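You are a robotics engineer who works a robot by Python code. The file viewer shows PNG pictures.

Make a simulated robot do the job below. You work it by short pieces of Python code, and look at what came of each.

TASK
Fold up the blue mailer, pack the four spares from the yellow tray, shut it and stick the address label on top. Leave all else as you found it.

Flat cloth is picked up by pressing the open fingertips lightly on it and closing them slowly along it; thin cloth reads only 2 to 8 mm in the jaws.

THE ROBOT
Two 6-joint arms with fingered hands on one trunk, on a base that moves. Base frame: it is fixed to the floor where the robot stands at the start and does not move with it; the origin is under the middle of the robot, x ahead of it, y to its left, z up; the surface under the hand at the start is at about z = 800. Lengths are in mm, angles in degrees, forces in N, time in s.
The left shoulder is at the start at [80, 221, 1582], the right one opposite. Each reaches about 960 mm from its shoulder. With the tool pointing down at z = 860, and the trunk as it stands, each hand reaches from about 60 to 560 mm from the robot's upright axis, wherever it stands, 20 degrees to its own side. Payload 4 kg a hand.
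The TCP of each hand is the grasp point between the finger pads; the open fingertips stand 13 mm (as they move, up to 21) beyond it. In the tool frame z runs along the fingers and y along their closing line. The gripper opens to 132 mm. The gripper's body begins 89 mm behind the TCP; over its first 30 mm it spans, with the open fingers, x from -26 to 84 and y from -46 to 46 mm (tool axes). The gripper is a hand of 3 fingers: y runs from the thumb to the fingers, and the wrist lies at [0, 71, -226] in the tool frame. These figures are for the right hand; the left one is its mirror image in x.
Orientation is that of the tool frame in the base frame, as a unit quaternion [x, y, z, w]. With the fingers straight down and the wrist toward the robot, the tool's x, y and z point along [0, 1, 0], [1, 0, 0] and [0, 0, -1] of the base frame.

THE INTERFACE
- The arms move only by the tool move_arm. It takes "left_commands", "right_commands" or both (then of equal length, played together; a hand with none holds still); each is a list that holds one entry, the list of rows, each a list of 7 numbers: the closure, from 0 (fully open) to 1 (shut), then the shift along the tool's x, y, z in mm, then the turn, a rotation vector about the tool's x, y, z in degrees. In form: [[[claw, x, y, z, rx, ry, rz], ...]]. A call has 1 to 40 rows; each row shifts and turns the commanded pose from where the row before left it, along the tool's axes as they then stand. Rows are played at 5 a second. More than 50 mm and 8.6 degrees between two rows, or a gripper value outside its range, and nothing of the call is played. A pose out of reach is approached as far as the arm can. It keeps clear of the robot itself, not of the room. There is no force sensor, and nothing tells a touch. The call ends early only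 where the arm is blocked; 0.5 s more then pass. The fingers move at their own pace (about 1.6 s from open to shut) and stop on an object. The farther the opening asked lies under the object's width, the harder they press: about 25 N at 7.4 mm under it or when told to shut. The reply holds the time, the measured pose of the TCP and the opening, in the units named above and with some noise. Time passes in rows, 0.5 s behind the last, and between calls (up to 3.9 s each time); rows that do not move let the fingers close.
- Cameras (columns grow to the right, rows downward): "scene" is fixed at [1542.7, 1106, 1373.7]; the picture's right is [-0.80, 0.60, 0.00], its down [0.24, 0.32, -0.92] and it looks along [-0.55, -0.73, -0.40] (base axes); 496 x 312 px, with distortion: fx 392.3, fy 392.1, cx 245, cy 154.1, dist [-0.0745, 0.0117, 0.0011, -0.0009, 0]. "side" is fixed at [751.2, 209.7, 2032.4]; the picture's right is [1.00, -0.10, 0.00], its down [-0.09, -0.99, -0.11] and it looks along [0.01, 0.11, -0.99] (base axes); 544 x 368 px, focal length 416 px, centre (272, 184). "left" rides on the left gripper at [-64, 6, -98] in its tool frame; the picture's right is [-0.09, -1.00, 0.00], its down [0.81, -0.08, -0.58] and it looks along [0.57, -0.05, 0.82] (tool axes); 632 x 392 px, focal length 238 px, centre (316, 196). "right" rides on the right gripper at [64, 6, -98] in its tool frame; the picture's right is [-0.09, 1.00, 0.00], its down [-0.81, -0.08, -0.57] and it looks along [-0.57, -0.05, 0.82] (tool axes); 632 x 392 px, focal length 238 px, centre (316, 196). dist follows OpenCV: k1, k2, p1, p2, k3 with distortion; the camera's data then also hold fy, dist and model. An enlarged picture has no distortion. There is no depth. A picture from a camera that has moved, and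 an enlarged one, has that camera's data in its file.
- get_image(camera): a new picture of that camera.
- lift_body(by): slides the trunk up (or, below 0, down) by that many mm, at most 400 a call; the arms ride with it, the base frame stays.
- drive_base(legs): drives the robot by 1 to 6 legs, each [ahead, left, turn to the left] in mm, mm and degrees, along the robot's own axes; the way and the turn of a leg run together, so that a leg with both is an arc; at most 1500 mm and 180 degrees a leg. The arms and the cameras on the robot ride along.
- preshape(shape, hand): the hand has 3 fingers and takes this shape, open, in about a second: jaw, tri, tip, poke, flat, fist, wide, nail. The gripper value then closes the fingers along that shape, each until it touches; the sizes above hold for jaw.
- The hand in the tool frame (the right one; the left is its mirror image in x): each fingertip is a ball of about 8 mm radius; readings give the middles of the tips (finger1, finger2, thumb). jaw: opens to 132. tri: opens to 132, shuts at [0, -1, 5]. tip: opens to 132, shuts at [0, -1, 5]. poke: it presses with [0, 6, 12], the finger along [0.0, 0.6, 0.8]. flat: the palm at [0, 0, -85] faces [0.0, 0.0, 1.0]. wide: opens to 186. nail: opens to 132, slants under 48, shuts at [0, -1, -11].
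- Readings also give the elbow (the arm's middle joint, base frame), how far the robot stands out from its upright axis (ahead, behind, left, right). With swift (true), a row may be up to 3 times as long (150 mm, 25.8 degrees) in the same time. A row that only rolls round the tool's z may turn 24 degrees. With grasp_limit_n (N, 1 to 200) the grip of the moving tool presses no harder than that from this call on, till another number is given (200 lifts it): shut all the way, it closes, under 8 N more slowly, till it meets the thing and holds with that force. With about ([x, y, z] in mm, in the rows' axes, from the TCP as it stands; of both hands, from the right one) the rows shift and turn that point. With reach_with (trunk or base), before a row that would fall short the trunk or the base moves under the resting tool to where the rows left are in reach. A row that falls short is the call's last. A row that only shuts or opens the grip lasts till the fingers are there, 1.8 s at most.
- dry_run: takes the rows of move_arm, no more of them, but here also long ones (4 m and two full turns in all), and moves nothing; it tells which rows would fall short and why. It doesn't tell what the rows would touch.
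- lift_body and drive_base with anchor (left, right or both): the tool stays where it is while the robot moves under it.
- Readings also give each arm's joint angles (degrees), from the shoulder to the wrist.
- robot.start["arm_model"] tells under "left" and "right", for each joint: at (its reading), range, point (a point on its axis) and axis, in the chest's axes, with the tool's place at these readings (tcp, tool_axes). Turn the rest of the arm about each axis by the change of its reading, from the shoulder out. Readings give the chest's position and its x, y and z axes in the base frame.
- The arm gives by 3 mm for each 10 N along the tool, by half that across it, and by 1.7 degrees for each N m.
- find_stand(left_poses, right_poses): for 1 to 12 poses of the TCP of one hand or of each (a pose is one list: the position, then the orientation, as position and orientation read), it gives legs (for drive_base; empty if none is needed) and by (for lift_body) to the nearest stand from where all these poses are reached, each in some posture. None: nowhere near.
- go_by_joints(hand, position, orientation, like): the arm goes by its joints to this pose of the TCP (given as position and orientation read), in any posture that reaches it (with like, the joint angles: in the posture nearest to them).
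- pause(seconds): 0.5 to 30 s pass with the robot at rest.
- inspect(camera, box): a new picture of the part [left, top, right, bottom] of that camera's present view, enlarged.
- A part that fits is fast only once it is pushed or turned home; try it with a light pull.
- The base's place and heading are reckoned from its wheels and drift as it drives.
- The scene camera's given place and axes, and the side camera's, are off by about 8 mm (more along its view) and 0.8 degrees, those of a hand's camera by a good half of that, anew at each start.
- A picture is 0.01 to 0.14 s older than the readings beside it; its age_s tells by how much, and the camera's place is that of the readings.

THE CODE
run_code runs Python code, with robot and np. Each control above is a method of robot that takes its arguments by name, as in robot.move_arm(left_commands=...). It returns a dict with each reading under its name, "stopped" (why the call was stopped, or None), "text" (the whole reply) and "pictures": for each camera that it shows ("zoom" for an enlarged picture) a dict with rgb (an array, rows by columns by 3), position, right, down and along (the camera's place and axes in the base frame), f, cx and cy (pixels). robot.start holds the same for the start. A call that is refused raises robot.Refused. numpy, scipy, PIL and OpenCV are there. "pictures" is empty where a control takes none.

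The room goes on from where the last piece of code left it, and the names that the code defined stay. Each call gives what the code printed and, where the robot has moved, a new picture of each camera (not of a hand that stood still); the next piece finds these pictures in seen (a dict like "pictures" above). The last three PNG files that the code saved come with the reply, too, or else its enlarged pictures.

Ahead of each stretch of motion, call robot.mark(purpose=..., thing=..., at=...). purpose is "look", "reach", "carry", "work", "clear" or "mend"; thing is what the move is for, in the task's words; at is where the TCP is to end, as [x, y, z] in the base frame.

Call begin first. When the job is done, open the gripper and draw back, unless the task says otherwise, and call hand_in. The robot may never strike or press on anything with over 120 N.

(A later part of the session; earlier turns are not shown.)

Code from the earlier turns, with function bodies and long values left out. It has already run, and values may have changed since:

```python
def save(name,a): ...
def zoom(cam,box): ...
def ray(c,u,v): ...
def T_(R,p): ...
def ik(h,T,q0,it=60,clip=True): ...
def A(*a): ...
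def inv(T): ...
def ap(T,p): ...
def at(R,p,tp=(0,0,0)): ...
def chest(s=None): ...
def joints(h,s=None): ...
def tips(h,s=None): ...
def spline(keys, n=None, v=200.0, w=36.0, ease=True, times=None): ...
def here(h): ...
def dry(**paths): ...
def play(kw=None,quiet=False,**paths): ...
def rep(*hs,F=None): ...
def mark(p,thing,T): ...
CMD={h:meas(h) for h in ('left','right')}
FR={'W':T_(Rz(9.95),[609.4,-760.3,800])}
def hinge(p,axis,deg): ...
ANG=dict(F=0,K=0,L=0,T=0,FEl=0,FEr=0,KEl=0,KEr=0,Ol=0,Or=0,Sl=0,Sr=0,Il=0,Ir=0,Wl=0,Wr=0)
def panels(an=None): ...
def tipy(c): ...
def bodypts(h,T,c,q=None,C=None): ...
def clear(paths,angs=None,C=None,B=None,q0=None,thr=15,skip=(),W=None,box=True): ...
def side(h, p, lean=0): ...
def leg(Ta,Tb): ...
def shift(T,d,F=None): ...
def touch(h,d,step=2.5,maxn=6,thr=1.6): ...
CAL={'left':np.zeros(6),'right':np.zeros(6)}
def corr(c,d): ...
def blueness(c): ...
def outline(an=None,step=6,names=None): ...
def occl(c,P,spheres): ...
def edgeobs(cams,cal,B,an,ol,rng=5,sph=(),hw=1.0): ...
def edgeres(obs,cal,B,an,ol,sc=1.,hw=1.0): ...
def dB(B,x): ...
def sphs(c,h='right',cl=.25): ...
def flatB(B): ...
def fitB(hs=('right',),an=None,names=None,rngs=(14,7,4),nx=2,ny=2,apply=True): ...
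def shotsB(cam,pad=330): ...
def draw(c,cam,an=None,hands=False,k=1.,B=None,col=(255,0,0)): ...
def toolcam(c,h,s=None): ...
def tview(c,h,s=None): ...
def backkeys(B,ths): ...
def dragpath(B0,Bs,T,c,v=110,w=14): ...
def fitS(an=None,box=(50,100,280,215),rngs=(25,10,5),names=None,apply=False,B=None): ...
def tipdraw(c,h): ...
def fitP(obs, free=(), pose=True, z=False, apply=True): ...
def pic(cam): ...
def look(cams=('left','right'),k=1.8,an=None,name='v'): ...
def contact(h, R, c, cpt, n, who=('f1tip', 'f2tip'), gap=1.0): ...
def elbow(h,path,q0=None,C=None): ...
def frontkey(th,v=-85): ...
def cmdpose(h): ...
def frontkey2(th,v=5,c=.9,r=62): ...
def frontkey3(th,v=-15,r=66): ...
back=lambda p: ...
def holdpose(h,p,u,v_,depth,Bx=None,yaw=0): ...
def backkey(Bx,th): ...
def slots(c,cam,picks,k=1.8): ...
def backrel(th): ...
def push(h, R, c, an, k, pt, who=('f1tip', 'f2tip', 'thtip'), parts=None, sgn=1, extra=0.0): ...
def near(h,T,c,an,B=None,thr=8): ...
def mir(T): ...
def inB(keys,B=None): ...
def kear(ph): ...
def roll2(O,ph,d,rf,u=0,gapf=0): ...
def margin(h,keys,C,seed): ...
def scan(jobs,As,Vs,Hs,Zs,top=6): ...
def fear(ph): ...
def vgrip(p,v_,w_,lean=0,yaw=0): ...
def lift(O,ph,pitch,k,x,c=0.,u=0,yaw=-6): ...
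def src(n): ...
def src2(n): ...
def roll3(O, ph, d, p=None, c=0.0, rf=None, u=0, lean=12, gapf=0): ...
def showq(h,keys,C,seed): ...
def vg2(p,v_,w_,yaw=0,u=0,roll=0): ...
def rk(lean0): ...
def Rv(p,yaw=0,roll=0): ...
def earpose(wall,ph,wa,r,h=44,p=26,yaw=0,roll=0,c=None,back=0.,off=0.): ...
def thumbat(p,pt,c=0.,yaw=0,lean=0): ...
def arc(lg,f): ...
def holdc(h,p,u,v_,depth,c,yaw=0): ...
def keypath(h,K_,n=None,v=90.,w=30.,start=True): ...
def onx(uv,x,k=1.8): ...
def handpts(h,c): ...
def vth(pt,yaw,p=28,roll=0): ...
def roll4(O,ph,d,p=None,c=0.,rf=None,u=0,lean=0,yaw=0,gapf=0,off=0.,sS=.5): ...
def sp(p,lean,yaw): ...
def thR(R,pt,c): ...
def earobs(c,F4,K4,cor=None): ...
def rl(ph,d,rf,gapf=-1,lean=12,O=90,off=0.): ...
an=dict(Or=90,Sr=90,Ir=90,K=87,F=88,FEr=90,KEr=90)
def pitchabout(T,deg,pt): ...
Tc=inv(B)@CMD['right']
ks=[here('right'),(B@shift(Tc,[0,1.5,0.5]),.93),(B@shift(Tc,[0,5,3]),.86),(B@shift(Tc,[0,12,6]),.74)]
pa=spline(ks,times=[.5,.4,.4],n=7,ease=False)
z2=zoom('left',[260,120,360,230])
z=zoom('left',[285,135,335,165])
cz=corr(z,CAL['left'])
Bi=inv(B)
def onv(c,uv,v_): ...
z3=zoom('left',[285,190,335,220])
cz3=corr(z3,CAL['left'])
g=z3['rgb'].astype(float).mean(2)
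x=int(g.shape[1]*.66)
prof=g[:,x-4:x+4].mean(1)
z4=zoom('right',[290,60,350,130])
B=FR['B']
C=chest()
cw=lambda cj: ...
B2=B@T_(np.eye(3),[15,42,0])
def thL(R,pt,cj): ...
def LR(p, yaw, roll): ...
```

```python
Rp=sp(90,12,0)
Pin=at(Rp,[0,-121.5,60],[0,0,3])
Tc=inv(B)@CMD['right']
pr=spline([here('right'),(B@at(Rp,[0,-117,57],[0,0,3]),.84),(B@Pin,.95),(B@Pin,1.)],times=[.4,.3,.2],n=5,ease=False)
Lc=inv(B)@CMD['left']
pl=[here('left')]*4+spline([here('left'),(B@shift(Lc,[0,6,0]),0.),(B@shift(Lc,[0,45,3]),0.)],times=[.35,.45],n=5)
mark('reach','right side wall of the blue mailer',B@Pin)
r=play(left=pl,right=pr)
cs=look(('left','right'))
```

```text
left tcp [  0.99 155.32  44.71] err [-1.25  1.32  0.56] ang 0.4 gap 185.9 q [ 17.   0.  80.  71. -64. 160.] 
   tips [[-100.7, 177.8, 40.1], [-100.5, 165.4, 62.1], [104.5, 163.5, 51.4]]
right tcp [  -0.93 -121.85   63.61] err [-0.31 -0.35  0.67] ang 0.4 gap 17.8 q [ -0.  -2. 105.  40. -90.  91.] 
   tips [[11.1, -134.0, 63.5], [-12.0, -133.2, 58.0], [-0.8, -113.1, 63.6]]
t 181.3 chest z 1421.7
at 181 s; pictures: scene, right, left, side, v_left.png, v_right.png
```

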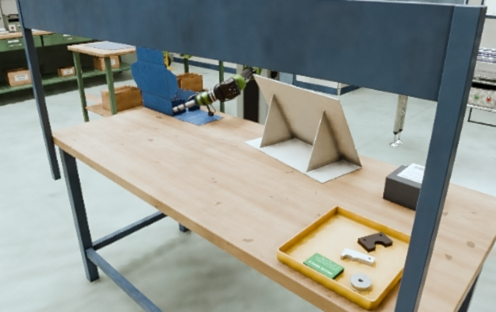

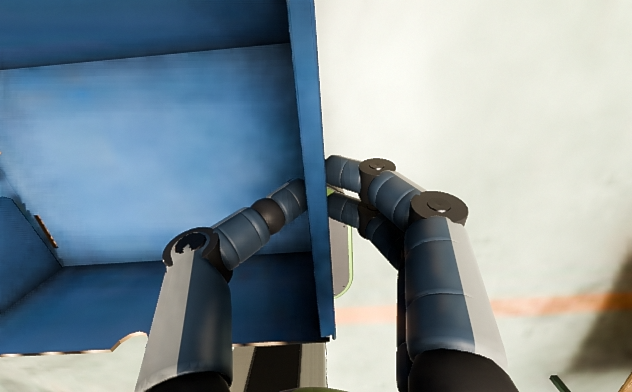

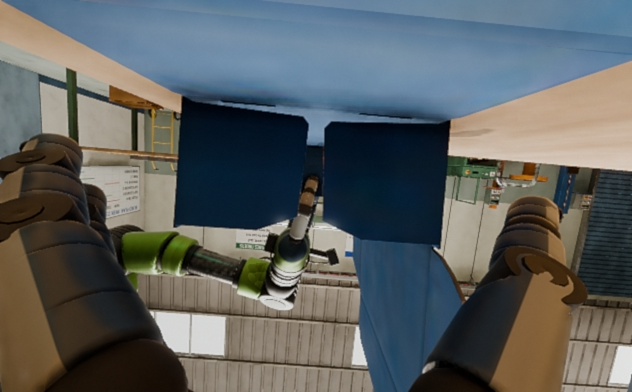

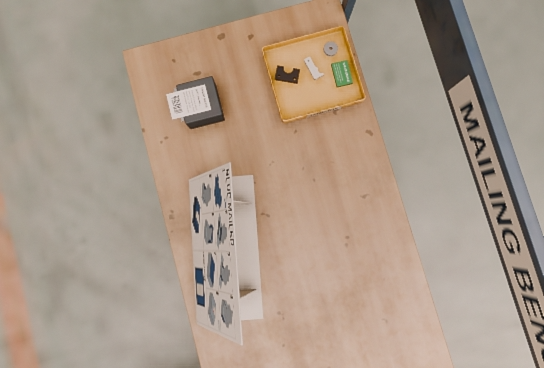

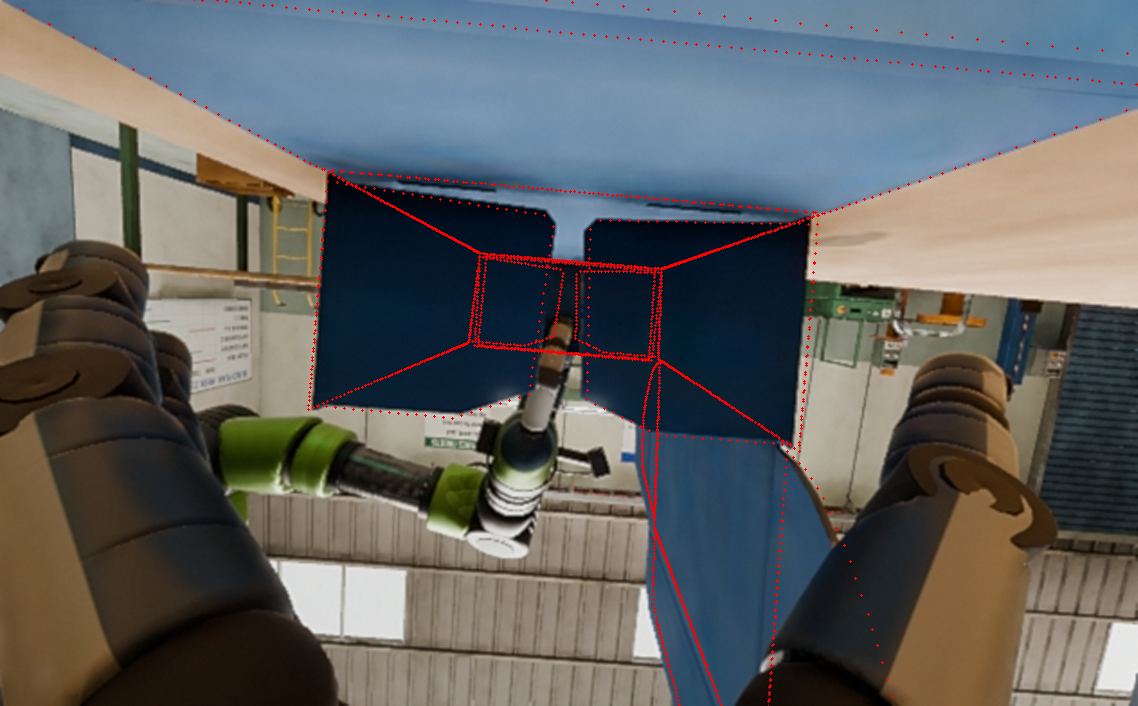

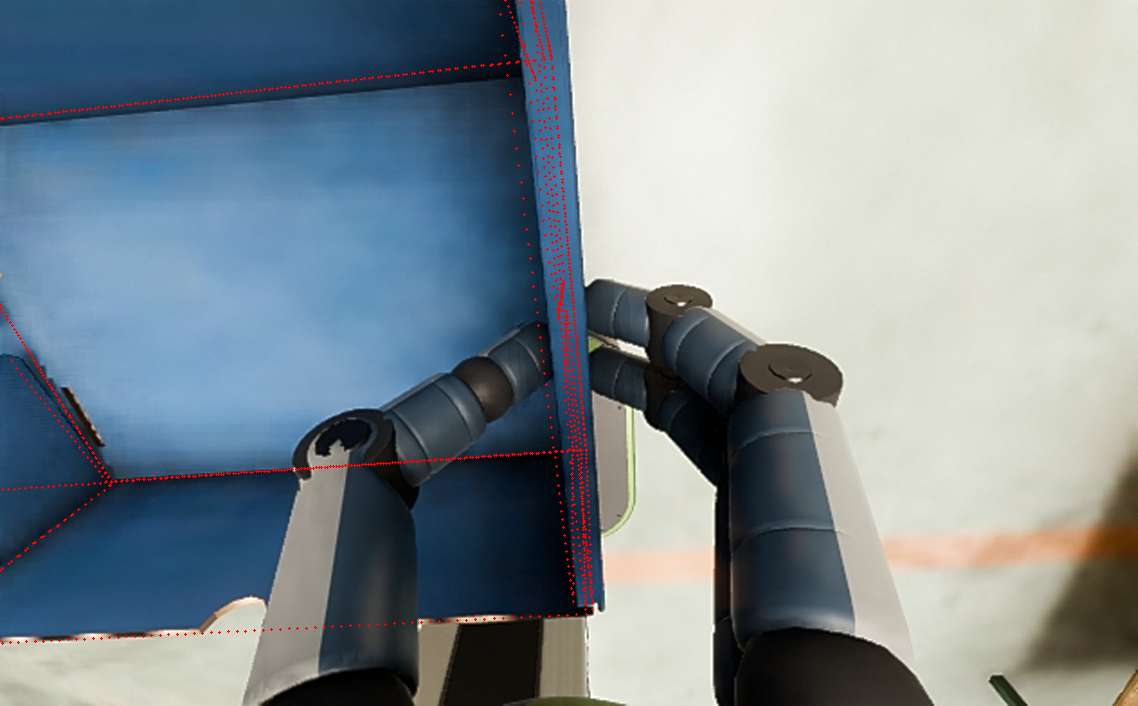

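```python
B=FR['B']@T_(np.eye(3),[-1,-1.2,0]);FR['B']=B;ANG.update(F=87.5,K=86.5)
CMD['right']=cmdpose('right');CMD['left']=cmdpose('left')
B2=B@T_(np.eye(3),[15,30,0]);Pg=inv(B)@CMD['right']
Rl0=LR(28,14,10)
Lpre=thL(Rl0,(5,335,41),.68)
pl=spline([here('left'),(B2@thL(LR(28,6,4),(45,230,48),.35),cw(.35)),(B2@Lpre,cw(.68))],v=170)
pr=spline([here('right'),(B2@Pg,1.)],n=5)+[(B2@shift(Pg,[0,0,-3]),1.),(B2@shift(Pg,[0,0,-6]),1.)]
tilt=lambda a:hinge((0,-125.5,-1),(1,0,0),a)
pr+=[(B2@shift(tilt(a)@Pg,[0,0,-6]),1.) for a in (2,5,8,10.5,12)]
print(len(pl),len(pr),[round(c,2) for T,c in pl])
q=clear(dict(left=pl,right=pr),B=B2,skip=('Or','Ir','Sr','FEr','KEr'),thr=40)
q=clear(dict(left=pl[-1:]),B=B2@tilt(12),q0=q,thr=60)
print(ap(tilt(12),[0,298,0]))
r=dry(left=pl,right=pr)
```

```text
10 12 [0.04, 0.13, 0.24, 0.35, 0.46, 0.56, 0.63, 0.69, 0.75, 0.77]
left n 12 max err 0.0 qmin [ 18.   1.  67.  72. -78. 142.] qmax [ 47.   8.  79.  77. -65. 159.] end [ 47.   8.  67.  77. -78. 142.] maxstep 4
right n 12 max err 0.0 qmin [ -5.  -1.  98.  39. -90.  87.] qmax [  3.   1. 104.  52. -87.  94.] end [  3.   1.  98.  52. -89.  87.] maxstep 3
  near: l fing-F 20@0; l tip-F 20@1; l fing-FEl 20@0; l tip-FEl 20@1; l cam-Il 15@0; l fing-Il 18@7; l tip-Il 16@7; l fing-K 11@0; l tip-K 7@0; l fing-KEl 11@0; l tip-KEl 7@0; l fing-L 31@0; l tip-L 30@0; l cam-Ol 38@0; l fing-Ol 25@3; l tip-Ol 22@3; l cam-Sl 34@0; l fing-Sl 24@4; l tip-Sl 22@4; l fing-Wl 28@0; l tip-Wl 29@0; l cam-table 10@9; l fing-table 15@9; l tip-table 14@9; r cam-L 31@6; r cam-Wr 29@11
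left n 1 max err 0.0 qmin [ 47.   8.  67.  77. -78. 142.] qmax [ 47.   8.  67.  77. -78. 142.] end [ 47.   8.  67.  77. -78. 142.] maxstep 0
  near: l fing-Il 48@0; l tip-Il 47@0; l cam-table 10@0; l fing-table 15@0; l tip-table 14@0
[  0.   288.54  88.03]
DRY: every row is in reach
left fingertips at the last pose, as now bent (base frame): [[535.0, -285.0, 819.0], [537.0, -297.0, 840.0], [726.0, -219.0, 862.0]]
right fingertips at the last pose, as now bent (base frame): [[764.0, -730.0, 855.0], [741.0, -734.0, 850.0], [748.0, -712.0, 860.0]]
at 181 s; pictures: scene, side
```

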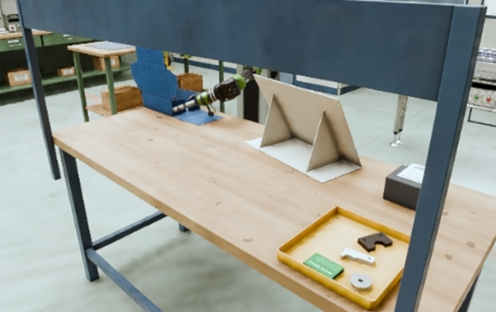

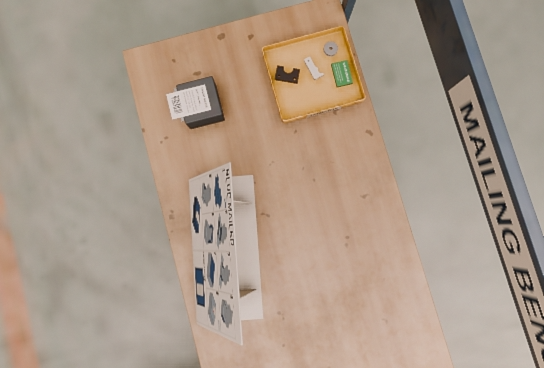

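```python
pr=[here('right')]*2+spline([here('right'),(B2@Pg,1.)],n=6)+[(B2@shift(Pg,[0,0,-3]),1.),(B2@shift(Pg,[0,0,-6]),1.),(B2@shift(Pg,[0,0,-6]),1.)]
pr+=[(B2@shift(tilt(a)@Pg,[0,0,-6]),1.) for a in (2,5,8,10.5,12)]
mark('work','blue mailer',pr[-1][0])
r=play(left=pl,right=pr)
FR['B']=B2
Bt=B2@tilt(12)
for cam in ('left','right'):
    cs[cam]=pic(cam);save('v_%s.png'%cam,draw(cs[cam],cam,k=1.8,B=Bt))
c=zoom('scene',[100,40,250,140]); save('z.png',draw(c,'scene',k=2.0,B=Bt))
```

```text
left tcp [ -9.85 364.64  37.81] err [ 0.49  0.58 -0.69] ang 0.2 gap 41.3 q [ 46.   8.  68.  77. -78. 142.] 
   tips [[-37.2, 361.8, 20.3], [-37.5, 350.3, 41.8], [19.9, 365.3, 40.5]]
right tcp [  15.62 -105.02   61.21] err [ 0.67 -1.28  4.55] ang 0.3 gap 17.1 q [  4.   0.  99.  53. -90.  87.] 
   tips [[27.6, -116.9, 58.5], [4.4, -116.6, 53.0], [16.0, -97.3, 63.8]]
t 184.9 chest z 1422.3
at 185 s; pictures: scene, right, left, side, v_left.png, v_right.png, z.png
```

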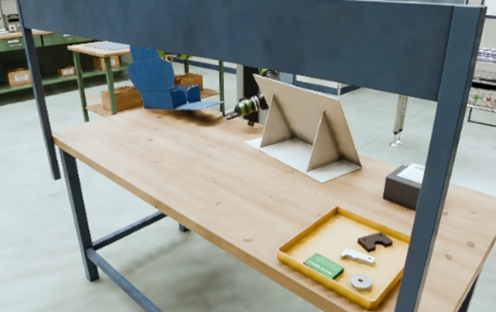

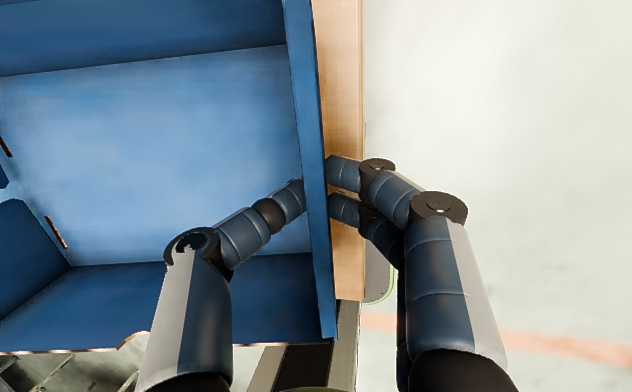

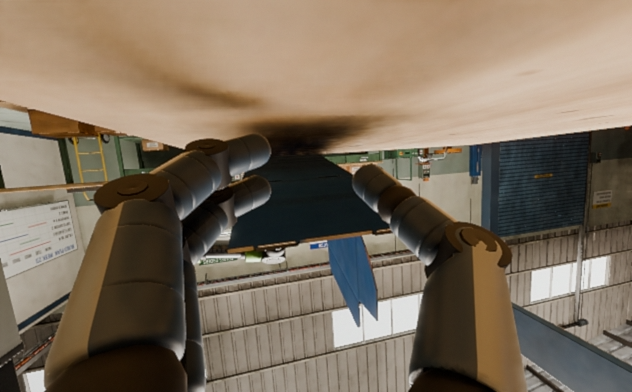

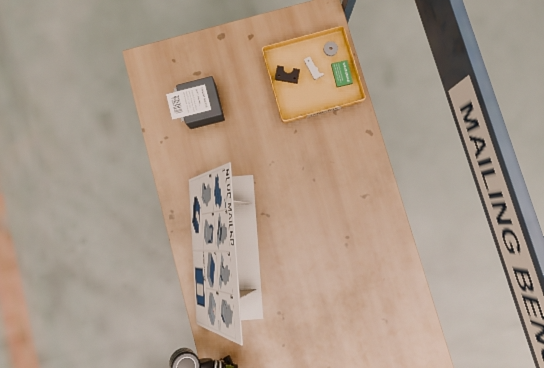

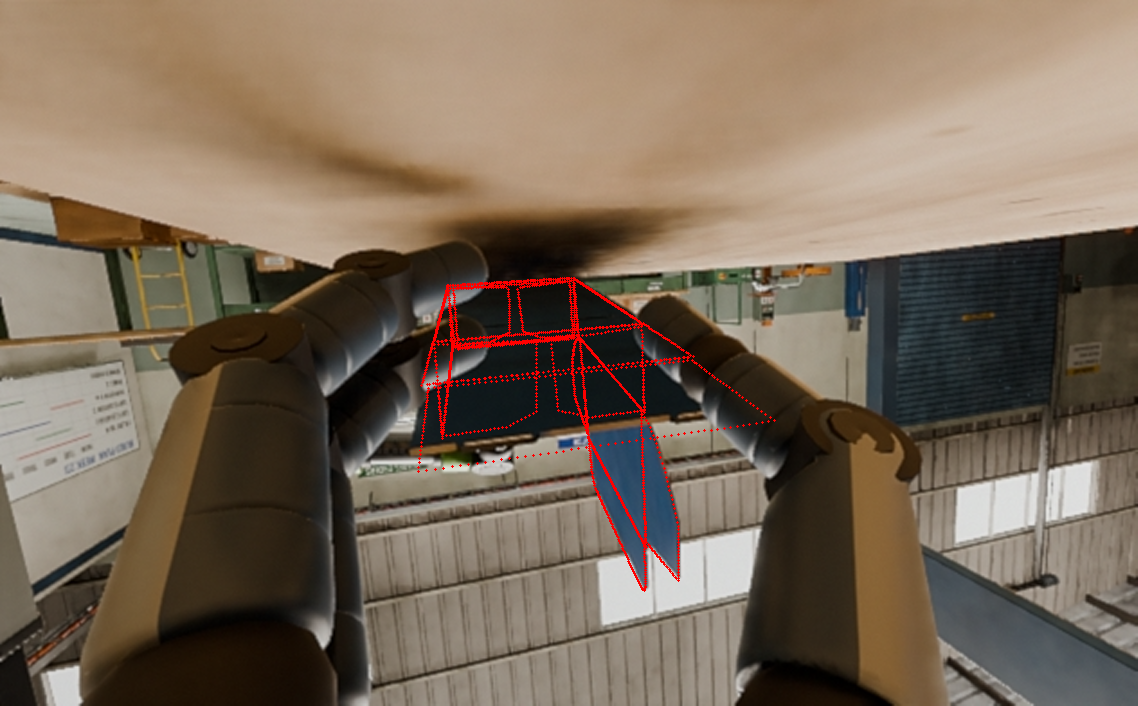

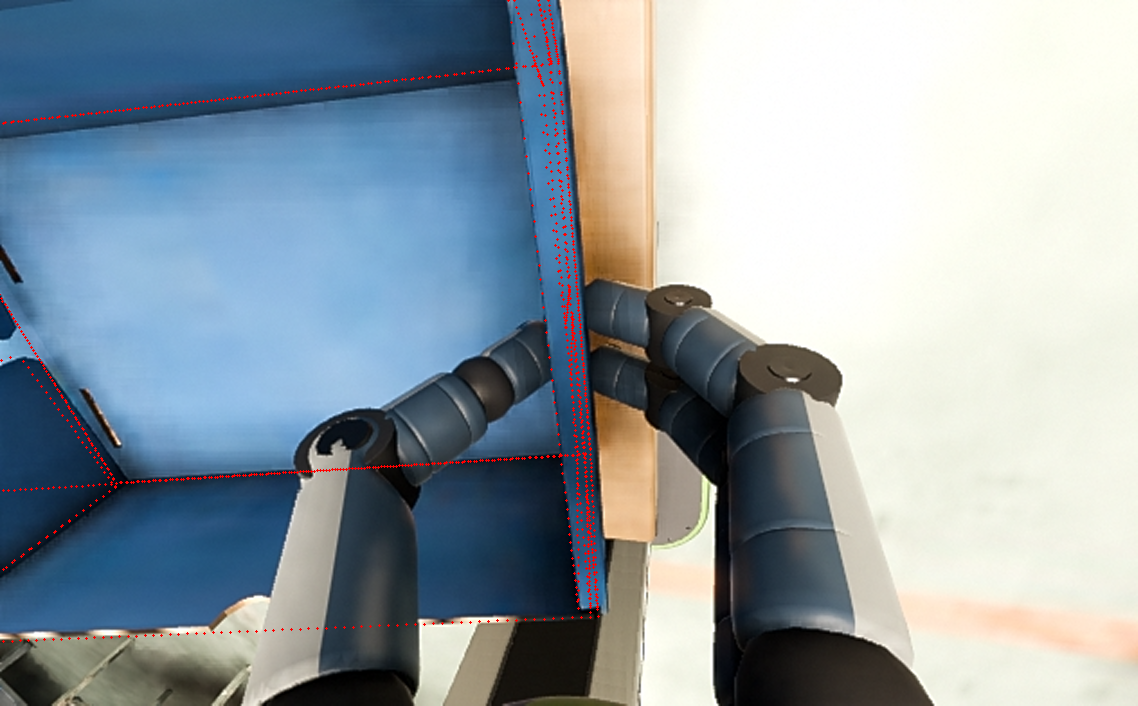

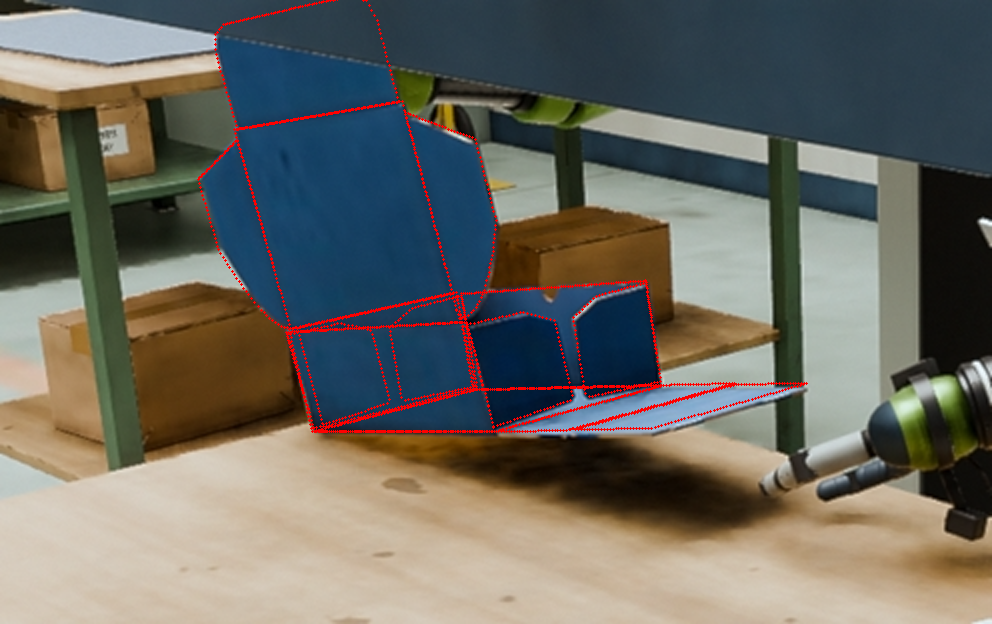

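```python
B=FR['B'];C=chest();CMD['left']=cmdpose('left')
def man(an): return {(k[:-1]+'l' if k.endswith('r') else k):v for k,v in an.items() if k not in('F','K')}
def mk(k): return mir(k[0]),cw(k[1]),man(k[2])
def liftL(O,ph,d,R,cj,u=0):
    an=dict(Ol=O,Sl=ph,Il=0);a=ap(panels(an)['Il'][0],[u,214+d,-10.3]);return thL(R,a,cj),cw(cj),an
LK=[(thL(Rl0,(3,274,41),.68),cw(.68),dict(Ol=24)),liftL(33,0,67,LR(27,15,34),.58),liftL(46,0,67,LR(27,20,57),.42),liftL(61,2,67,LR(29,23,73),.3),mk(roll4(76,8,67,p=35,c=.25,lean=15,yaw=-8,sS=1)),
    mk(roll4(87,20,67,p=40,c=.25,lean=14,yaw=-5,sS=1)),mk(roll4(90,45,67,p=50,c=.3,lean=13,yaw=-2,sS=1)),mk(roll4(90,70,67,rf=62,lean=12,gapf=2,sS=1)),mk(roll4(90,90,67,rf=61,lean=12,gapf=-1,sS=.95))]
for T,c,an in LK:
    P,N=bodypts('left',T,c);print(T[:3,3].round(0),round(c,2),near('left',T,c,an,thr=5),'low %.0f'%(P[:,2]-P[:,3]).min())
showq('left',inB(LK),C,joints('left'))
pin=spline([here('left'),inB(LK)[0]],n=4)
pu=[(B@shift(tilt(a)@Pg,[0,0,-6]),1.) for a in (10,7,4,1.5,0,-.5)]
pl2=spline(inB(LK[:5]),v=85,w=34)
pl=pin+[pin[-1]]*3+pl2;pr=[here('right')]*4+pu
print(len(pl))
q=clear(dict(left=pl+spline(inB(LK[4:]),v=70,w=24),right=pr),box=False,thr=40)
r=dry(left=pl,right=pr)
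```

```text
[-27. 273.  38.] 0.77 ['Il-f2 4'] low 9
[-33. 266.  60.] 0.7 ['Il-th -2'] low 23
[-32. 252.  72.] 0.59 ['Il-th 1'] low 21
[-26. 228.  89.] 0.5 ['Il-thtip 2'] low 31
[ -6. 199. 107.] 0.47 ['Il-thtip 2'] low 47
[ -5. 158. 114.] 0.47 ['Il-thtip 1'] low 57
[ -3. 125. 110.] 0.5 ['Il-thtip 1'] low 62
[ -1. 100.  94.] 0.58 ['FEl-f2tip 3', 'Ol-f2tip 0', 'Il-thtip 1'] low 52
[-1. 94. 82.] 0.62 ['FEl-f2tip 0', 'KEl-f1tip 2', 'Ol-f2tip -2', 'Il-thtip 1'] low 51
    l [ 40.   1.  76.  78. -72. 145.] e0 elbow [ 112.  248. -373.]
    l [ 41.   2.  73.  90. -83. 123.] e0 elbow [ 116.  252. -372.]
    l [ 40.   2.  73.  98. -91. 104.] e0 elbow [ 114.  249. -373.]
    l [ 36.  -0.  78.  99. -94.  94.] e0 elbow [ 106.  240. -374.]
    l [  30.    2.   82.   95. -100.   76.] e0 elbow [ 119.  243. -373.]
    l [ 23.   0.  88.  91. -97.  80.] e0 elbow [ 114.  234. -374.]
    l [ 16.   0.  94.  81. -94.  83.] e0 elbow [ 114.  229. -374.]
    l [ 11.   1.  92.  77. -92.  83.] e0 elbow [ 120.  227. -373.]
    l [  4.   0.  98.  63. -88.  88.] e0 elbow [ 115.  221. -374.]
22
left n 35 max err 0.0 qmin [   4.   -0.   68.   63. -100.   76.] qmax [ 46.   7.  98.  99. -72. 145.] end [  4.   0.  98.  63. -88.  88.] maxstep 6
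right n 35 max err 0.0 qmin [ -6.   1.  97.  38. -89.  86.] qmax [  3.   1. 100.  52. -87.  93.] end [ -6.   1. 100.  38. -87.  93.] maxstep 3
  near: l cam-table 10@3; l fing-table 15@3; l tip-table 14@3
DRY: every row is in reach
left fingertips at the last pose, as now bent (base frame): [[688.0, -377.0, 883.0], [668.0, -389.0, 880.0], [688.0, -415.0, 930.0]]
right fingertips at the last pose, as now bent (base frame): [[762.0, -717.0, 858.0], [739.0, -722.0, 853.0], [746.0, -699.0, 858.0]]
at 185 s; pictures: scene, side
```

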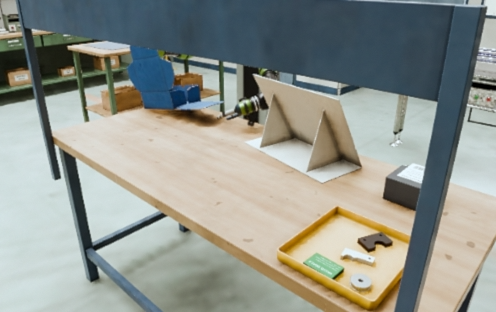

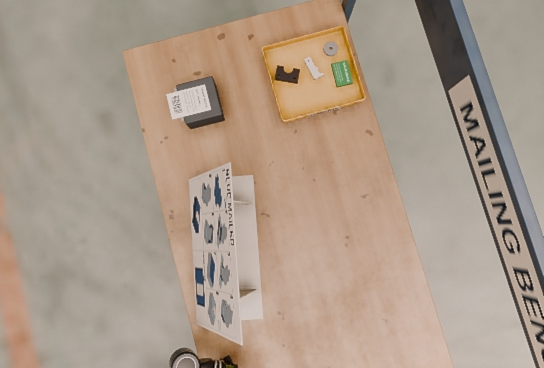

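```python
pl2=spline(inB(LK[:3]),v=85,w=34)
pl=pin+[pin[-1]]*4+pl2
mark('work','left side wall of the blue mailer',pl[-1][0])
r=play(left=pl,right=pr)
an=LK[2][2]
cs=look(('left','right'),an=an)
c=zoom('scene',[100,40,250,140]); save('z.png',draw(c,'scene',k=2.0,an=an))
```

```text
left tcp [-31.27 252.87  72.51] err [0.45 0.38 0.37] ang 0.2 gap 78.7 q [ 40.   1.  74.  97. -91. 105.] 
   tips [[-50.6, 263.1, 30.2], [-67.3, 249.6, 41.5], [2.0, 240.9, 108.0]]
right tcp [   0.82 -120.8    61.51] err [ 0.87 -1.03  4.58] ang 0.4 gap 17.6 q [ -5.   1. 102.  39. -87.  93.] 
   tips [[13.0, -135.9, 60.8], [-10.2, -134.8, 56.2], [0.5, -113.7, 62.6]]
t 188.9 chest z 1422.3
at 189 s; pictures: scene, right, left, side, v_left.png, v_right.png, z.png
```

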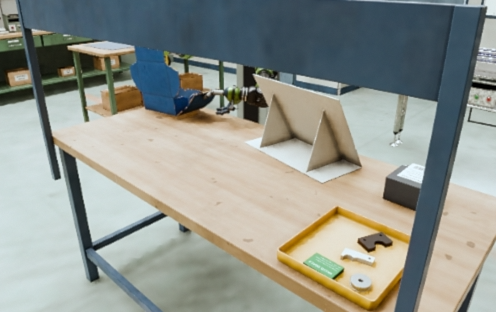

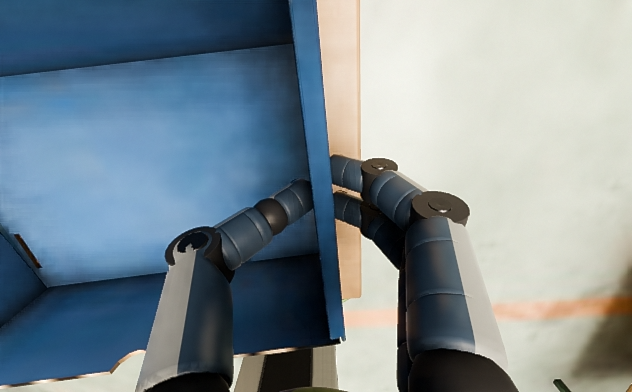

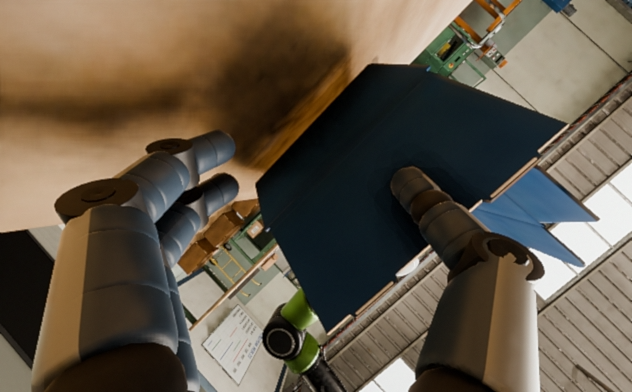

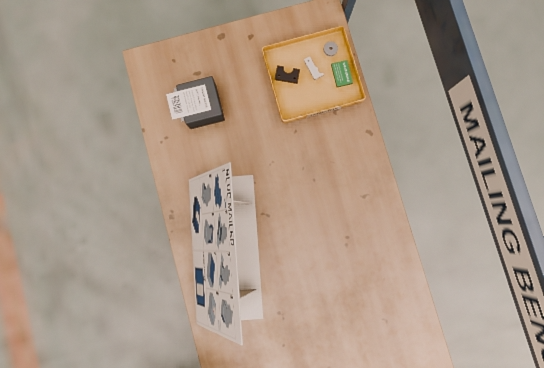

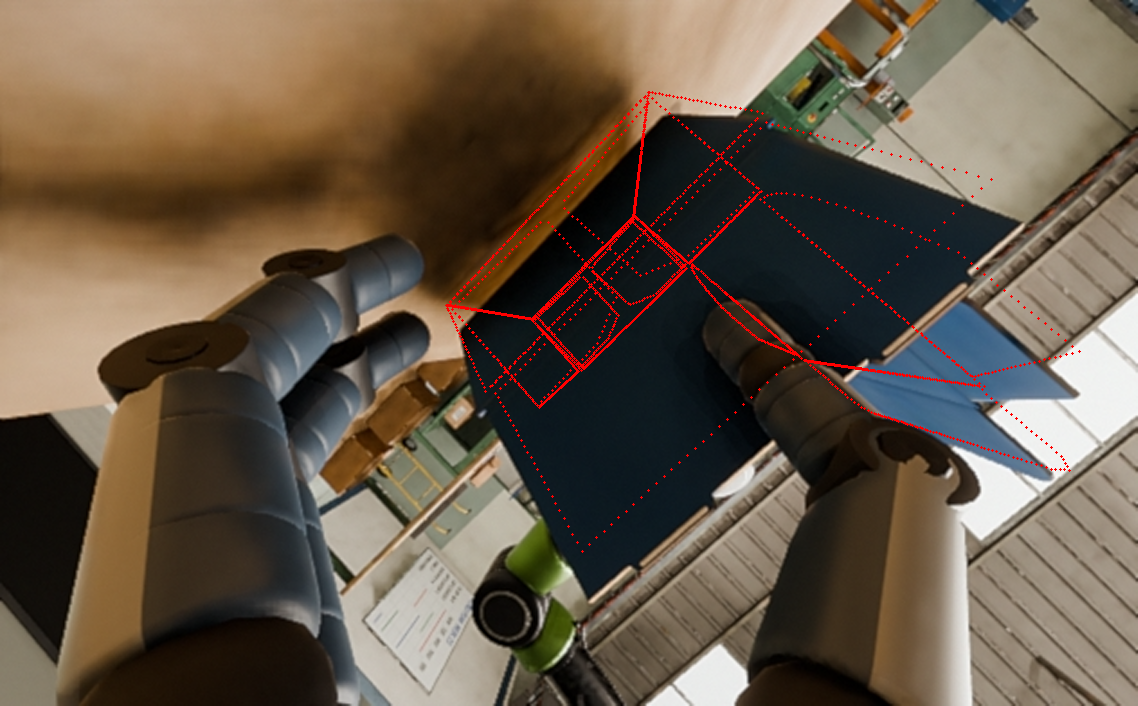

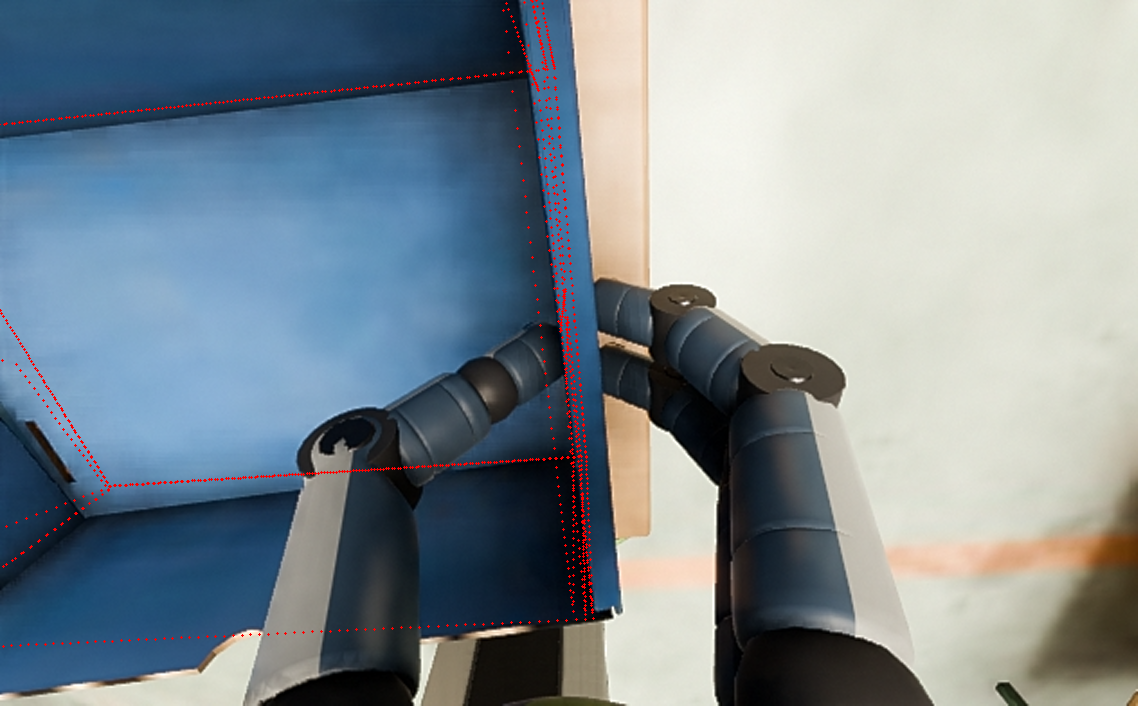

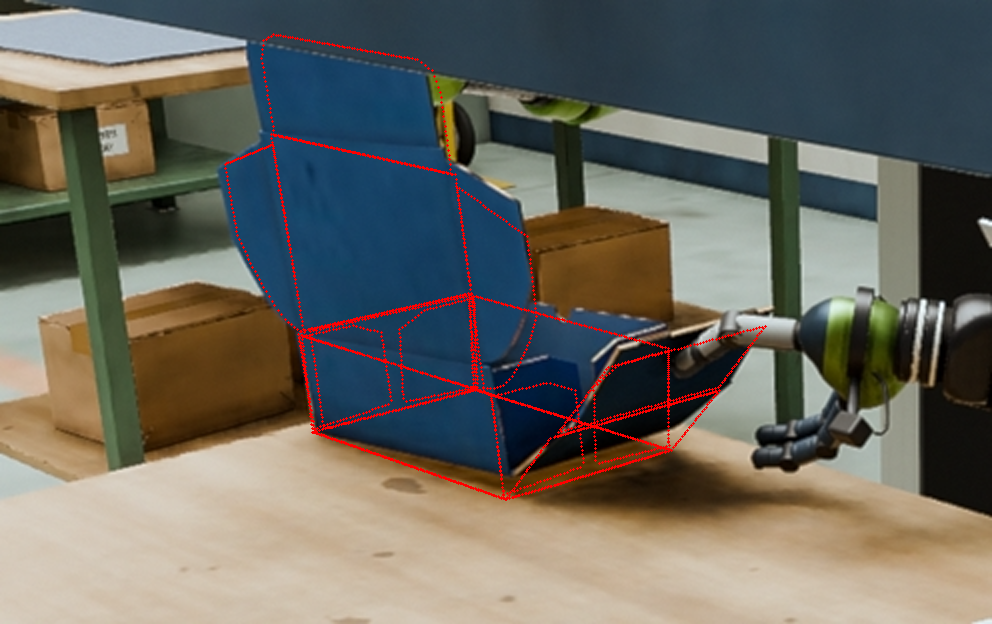

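```python
pr=[(B@shift(tilt(a)@Pg,[0,0,-7]),1.) for a in (-2,-3.5,-5)]
pl=spline([here('left')]+inB(LK[3:5]),v=75,w=30)
r=play(left=pl,right=pr)
an=LK[4][2]
cs=look(('left','right'),an=an)
c=zoom('scene',[100,40,250,140]); save('z.png',draw(c,'scene',k=2.0,an=an))
```

```text
left tcp [ -6.06 199.42 106.91] err [ 0.26  0.25 -0.21] ang 0.1 gap 99.3 q [  30.    1.   83.   95. -100.   76.] 
   tips [[2.7, 231.3, 58.6], [-19.5, 221.5, 55.9], [0.3, 163.1, 153.0]]
right tcp [   2.12 -115.65   61.31] err [ 2.17 -0.88  6.02] ang 0.3 gap 17.2 q [ -8.   1. 102.  33. -87.  96.] 
   tips [[14.2, -130.8, 61.7], [-8.5, -129.9, 56.4], [1.8, -108.5, 61.9]]
t 191.4 chest z 1420.8
at 191 s; pictures: scene, right, left, side, v_left.png, v_right.png, z.png
```

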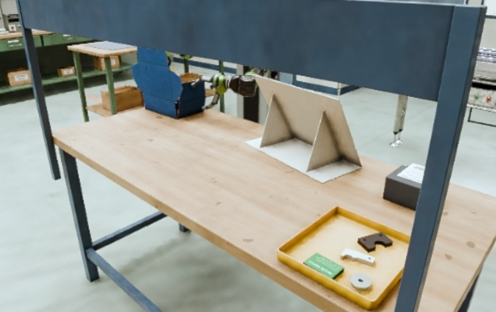

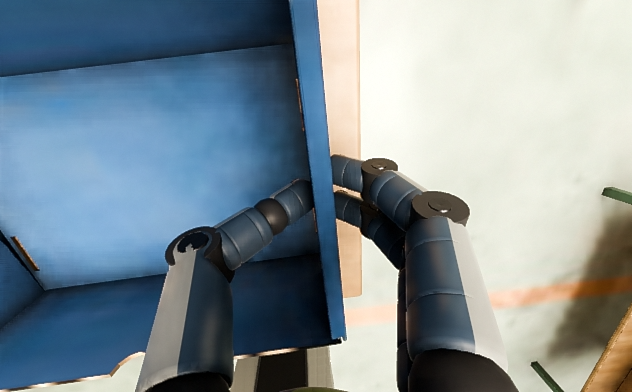

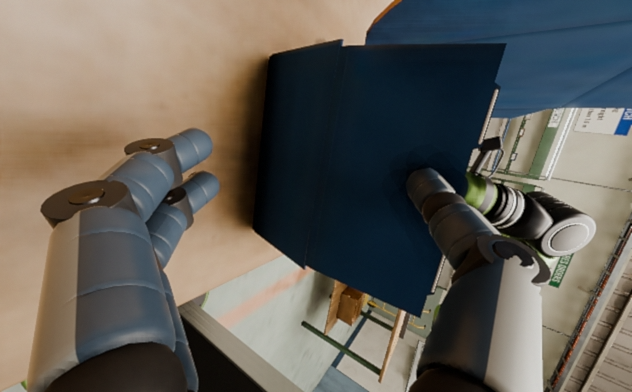

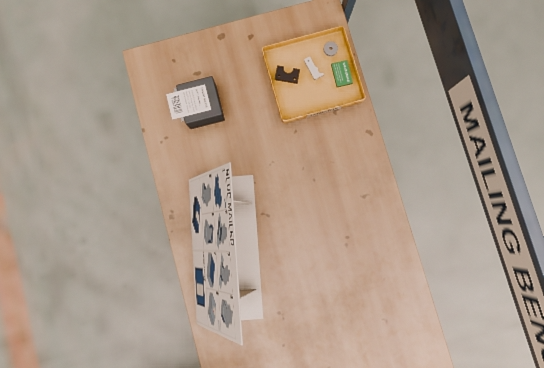

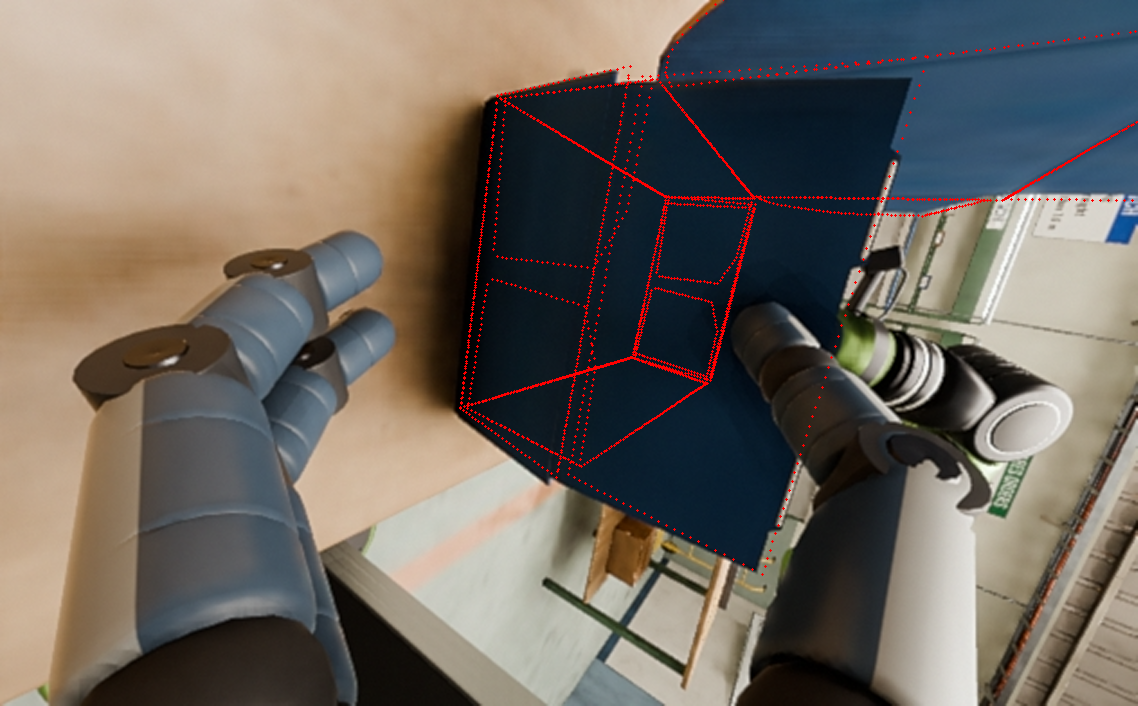

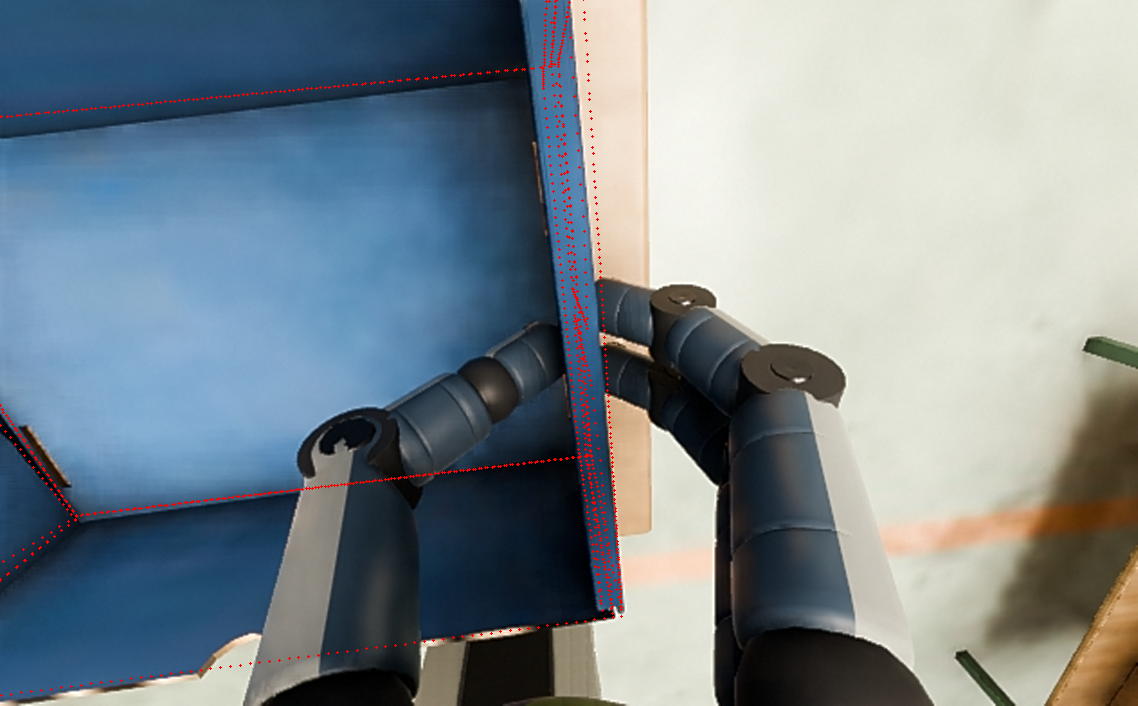

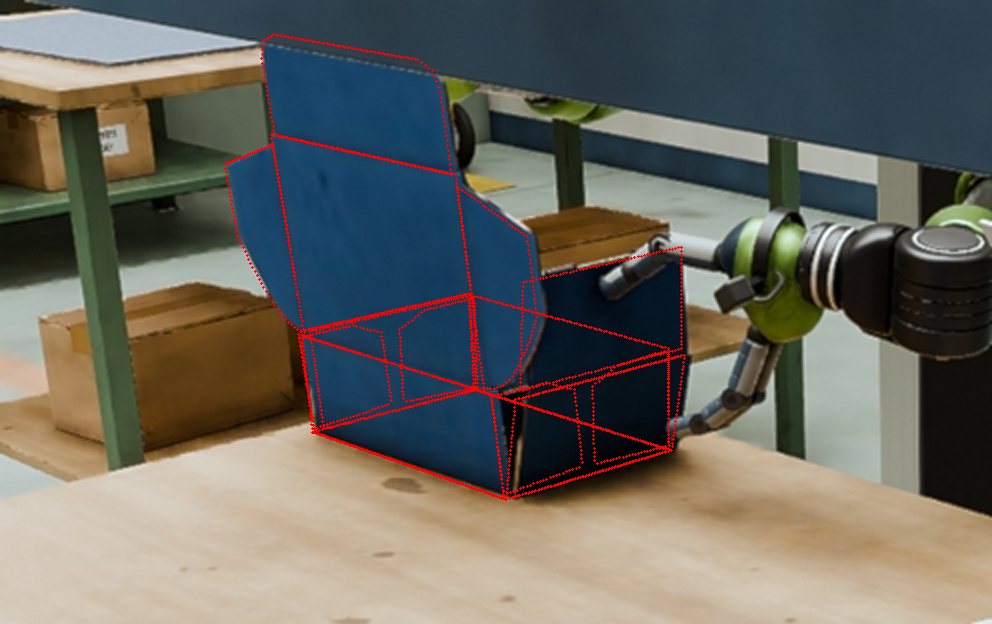

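```python
c=cs['left'];cr=cs['right'];k=1.8
obs=[(c,'left',A(487,101)/k,'Ol',(82.5,125,-1)),(c,'left',A(455,411)/k,'Ol',(-82.5,125,-1)),(c,'left',A(617,70)/k,'Ol',(82.5,208,-1)),(c,'left',A(549,484)/k,'Ol',(-82.5,208,-1)),(c,'left',A(910,78)/k,'Il',(75.5,295,-1)),(c,'left',A(757,572)/k,'Il',(-75.5,295,-1))]
obs+=slots(cr,'right',[((24,426),(-26,118.4)),((67,488),(-59.5,118.4))])
ANG.update(Ol=74,Sl=10,Il=0)
fitP(obs,free=('Ol','Sl'));B=FR['B'];rep()
print('thumb on I',ap(inv(B@panels()['Il'][0]),tips('left')[2]))
```

```text
fitP d [-0.4  1.9  1.5  0. ] {'Ol': 73.8, 'Sl': 16.7} res [1.5 3.4 0.5 1.7 2.1 1.3 2.  2. ]
box in W [136.46 143.02   0.79] yaw 2.5
left tcp [ -0.34 197.55 106.91] err [ 0.27  0.25 -0.21] ang 0.1 gap 99.3 q [  30.    1.   83.   95. -100.   76.] 
   tips [[9.3, 229.2, 58.6], [-13.2, 220.0, 55.9], [5.1, 161.1, 153.0]]
right tcp [  -0.62 -117.62   61.31] err [ 2.14 -0.94  6.02] ang 0.3 gap 17.2 q [ -8.   1. 102.  33. -87.  96.] 
   tips [[11.1, -133.1, 61.7], [-11.6, -131.6, 56.4], [-0.8, -110.4, 61.9]]
t 191.4 chest z 1420.8
thumb on I [  5.06 280.69 -13.95]
at 191 s; pictures: none, as the robot has not moved
```

```python
CMD['left']=cmdpose('left')
LK2=[mk(roll4(86,24,67,p=40,c=.25,lean=14,yaw=-5,sS=1)),mk(roll4(90,46,67,p=50,c=.3,lean=13,yaw=-2,sS=1)),mk(roll4(90,70,67,rf=62,lean=12,gapf=2,sS=1)),mk(rl(90,66,61)),mk(rl(108,65,56)),mk(rl(130,62,48)),mk(rl(152,58,38))]
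for T,c,an in LK2: print(T[:3,3].round(0),round(c,2),near('left',T,c,an,thr=4),ap(T,A([0,-tipy((c-.29)/.71)-1,4.5],[0,tipy((c-.29)/.71),4.5])).round(0).tolist())
pa,ana=keypath('left',LK2[:4],v=70,w=24)
q=clear(dict(left=pa+spline(inB(LK2[3:]),v=45,w=22),right=[here('right')]),dict(Ol=90),skip=('B','Ol','Il','Sl','FEl','KEl','Or','Ir','Sr','FEr','KEr'),thr=30)
mark('work','left inner wall of the blue mailer',(B@LK2[-1][0]))
r=play(left=pa)
an=LK2[3][2]
cs=look(('left','right'),an=an)
```

```text
[ -5. 156. 113.] 0.47 ['Il-thtip 1'] [[0.0, 115.0, 155.0], [-6.0, 189.0, 67.0]]
[ -3. 124. 109.] 0.5 ['Il-thtip 1'] [[0.0, 79.0, 142.0], [-3.0, 163.0, 71.0]]
[ -1. 100.  94.] 0.58 ['FEl-f2tip 3', 'Ol-f2tip 0', 'Il-thtip 1'] [[0.0, 59.0, 119.0], [-0.0, 136.0, 62.0]]
[-1. 94. 82.] 0.62 ['FEl-f2tip 0', 'KEl-f1tip 2', 'Ol-f2tip -2', 'Il-thtip 1'] [[-0.0, 52.0, 95.0], [0.0, 133.0, 61.0]]
[-1. 94. 69.] 0.65 ['FEl-f2tip 1', 'KEl-f1tip 2', 'Ol-f2tip -2', 'Il-thtip 1'] [[0.0, 53.0, 74.0], [-0.0, 133.0, 56.0]]
[-1. 99. 54.] 0.72 ['FEl-f2tip 1', 'KEl-f1tip 1', 'Ol-f2tip -1', 'Il-thtip 1'] [[0.0, 64.0, 52.0], [0.0, 133.0, 48.0]]
[ -1. 107.  42.] 0.82 ['FEl-f2tip 1', 'KEl-f1tip 1', 'Ol-f1tip -1', 'Il-thtip 1'] [[0.0, 82.0, 38.0], [0.0, 133.0, 38.0]]
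left n 22 max err 0.0 qmin [  -6.   -1.   83.   38. -100.   77.] qmax [ 29.   1. 101.  95. -83.  94.] end [ -6.  -0.  99.  38. -83.  94.] maxstep 5
right n 22 max err 0.0 qmin [ -9.   2. 100.  33. -86.  96.] qmax [ -9.   2. 100.  33. -86.  96.] end [ -9.   2. 100.  33. -86.  96.] maxstep 0
  near: l cam-L 29@21; l cam-Wl 29@21; l tip-table 28@21
left tcp [-0.68 95.52 83.31] err [0.25 1.16 1.53] ang 0.2 gap 68.6 q [  4.  -1. 100.  63. -87.  89.] 
   tips [[11.9, 133.6, 65.1], [-11.5, 134.4, 58.7], [-0.2, 55.5, 95.9]]
t 194.4 chest z 1420.8
at 194 s; pictures: scene, left, side, v_left.png, v_right.png
```

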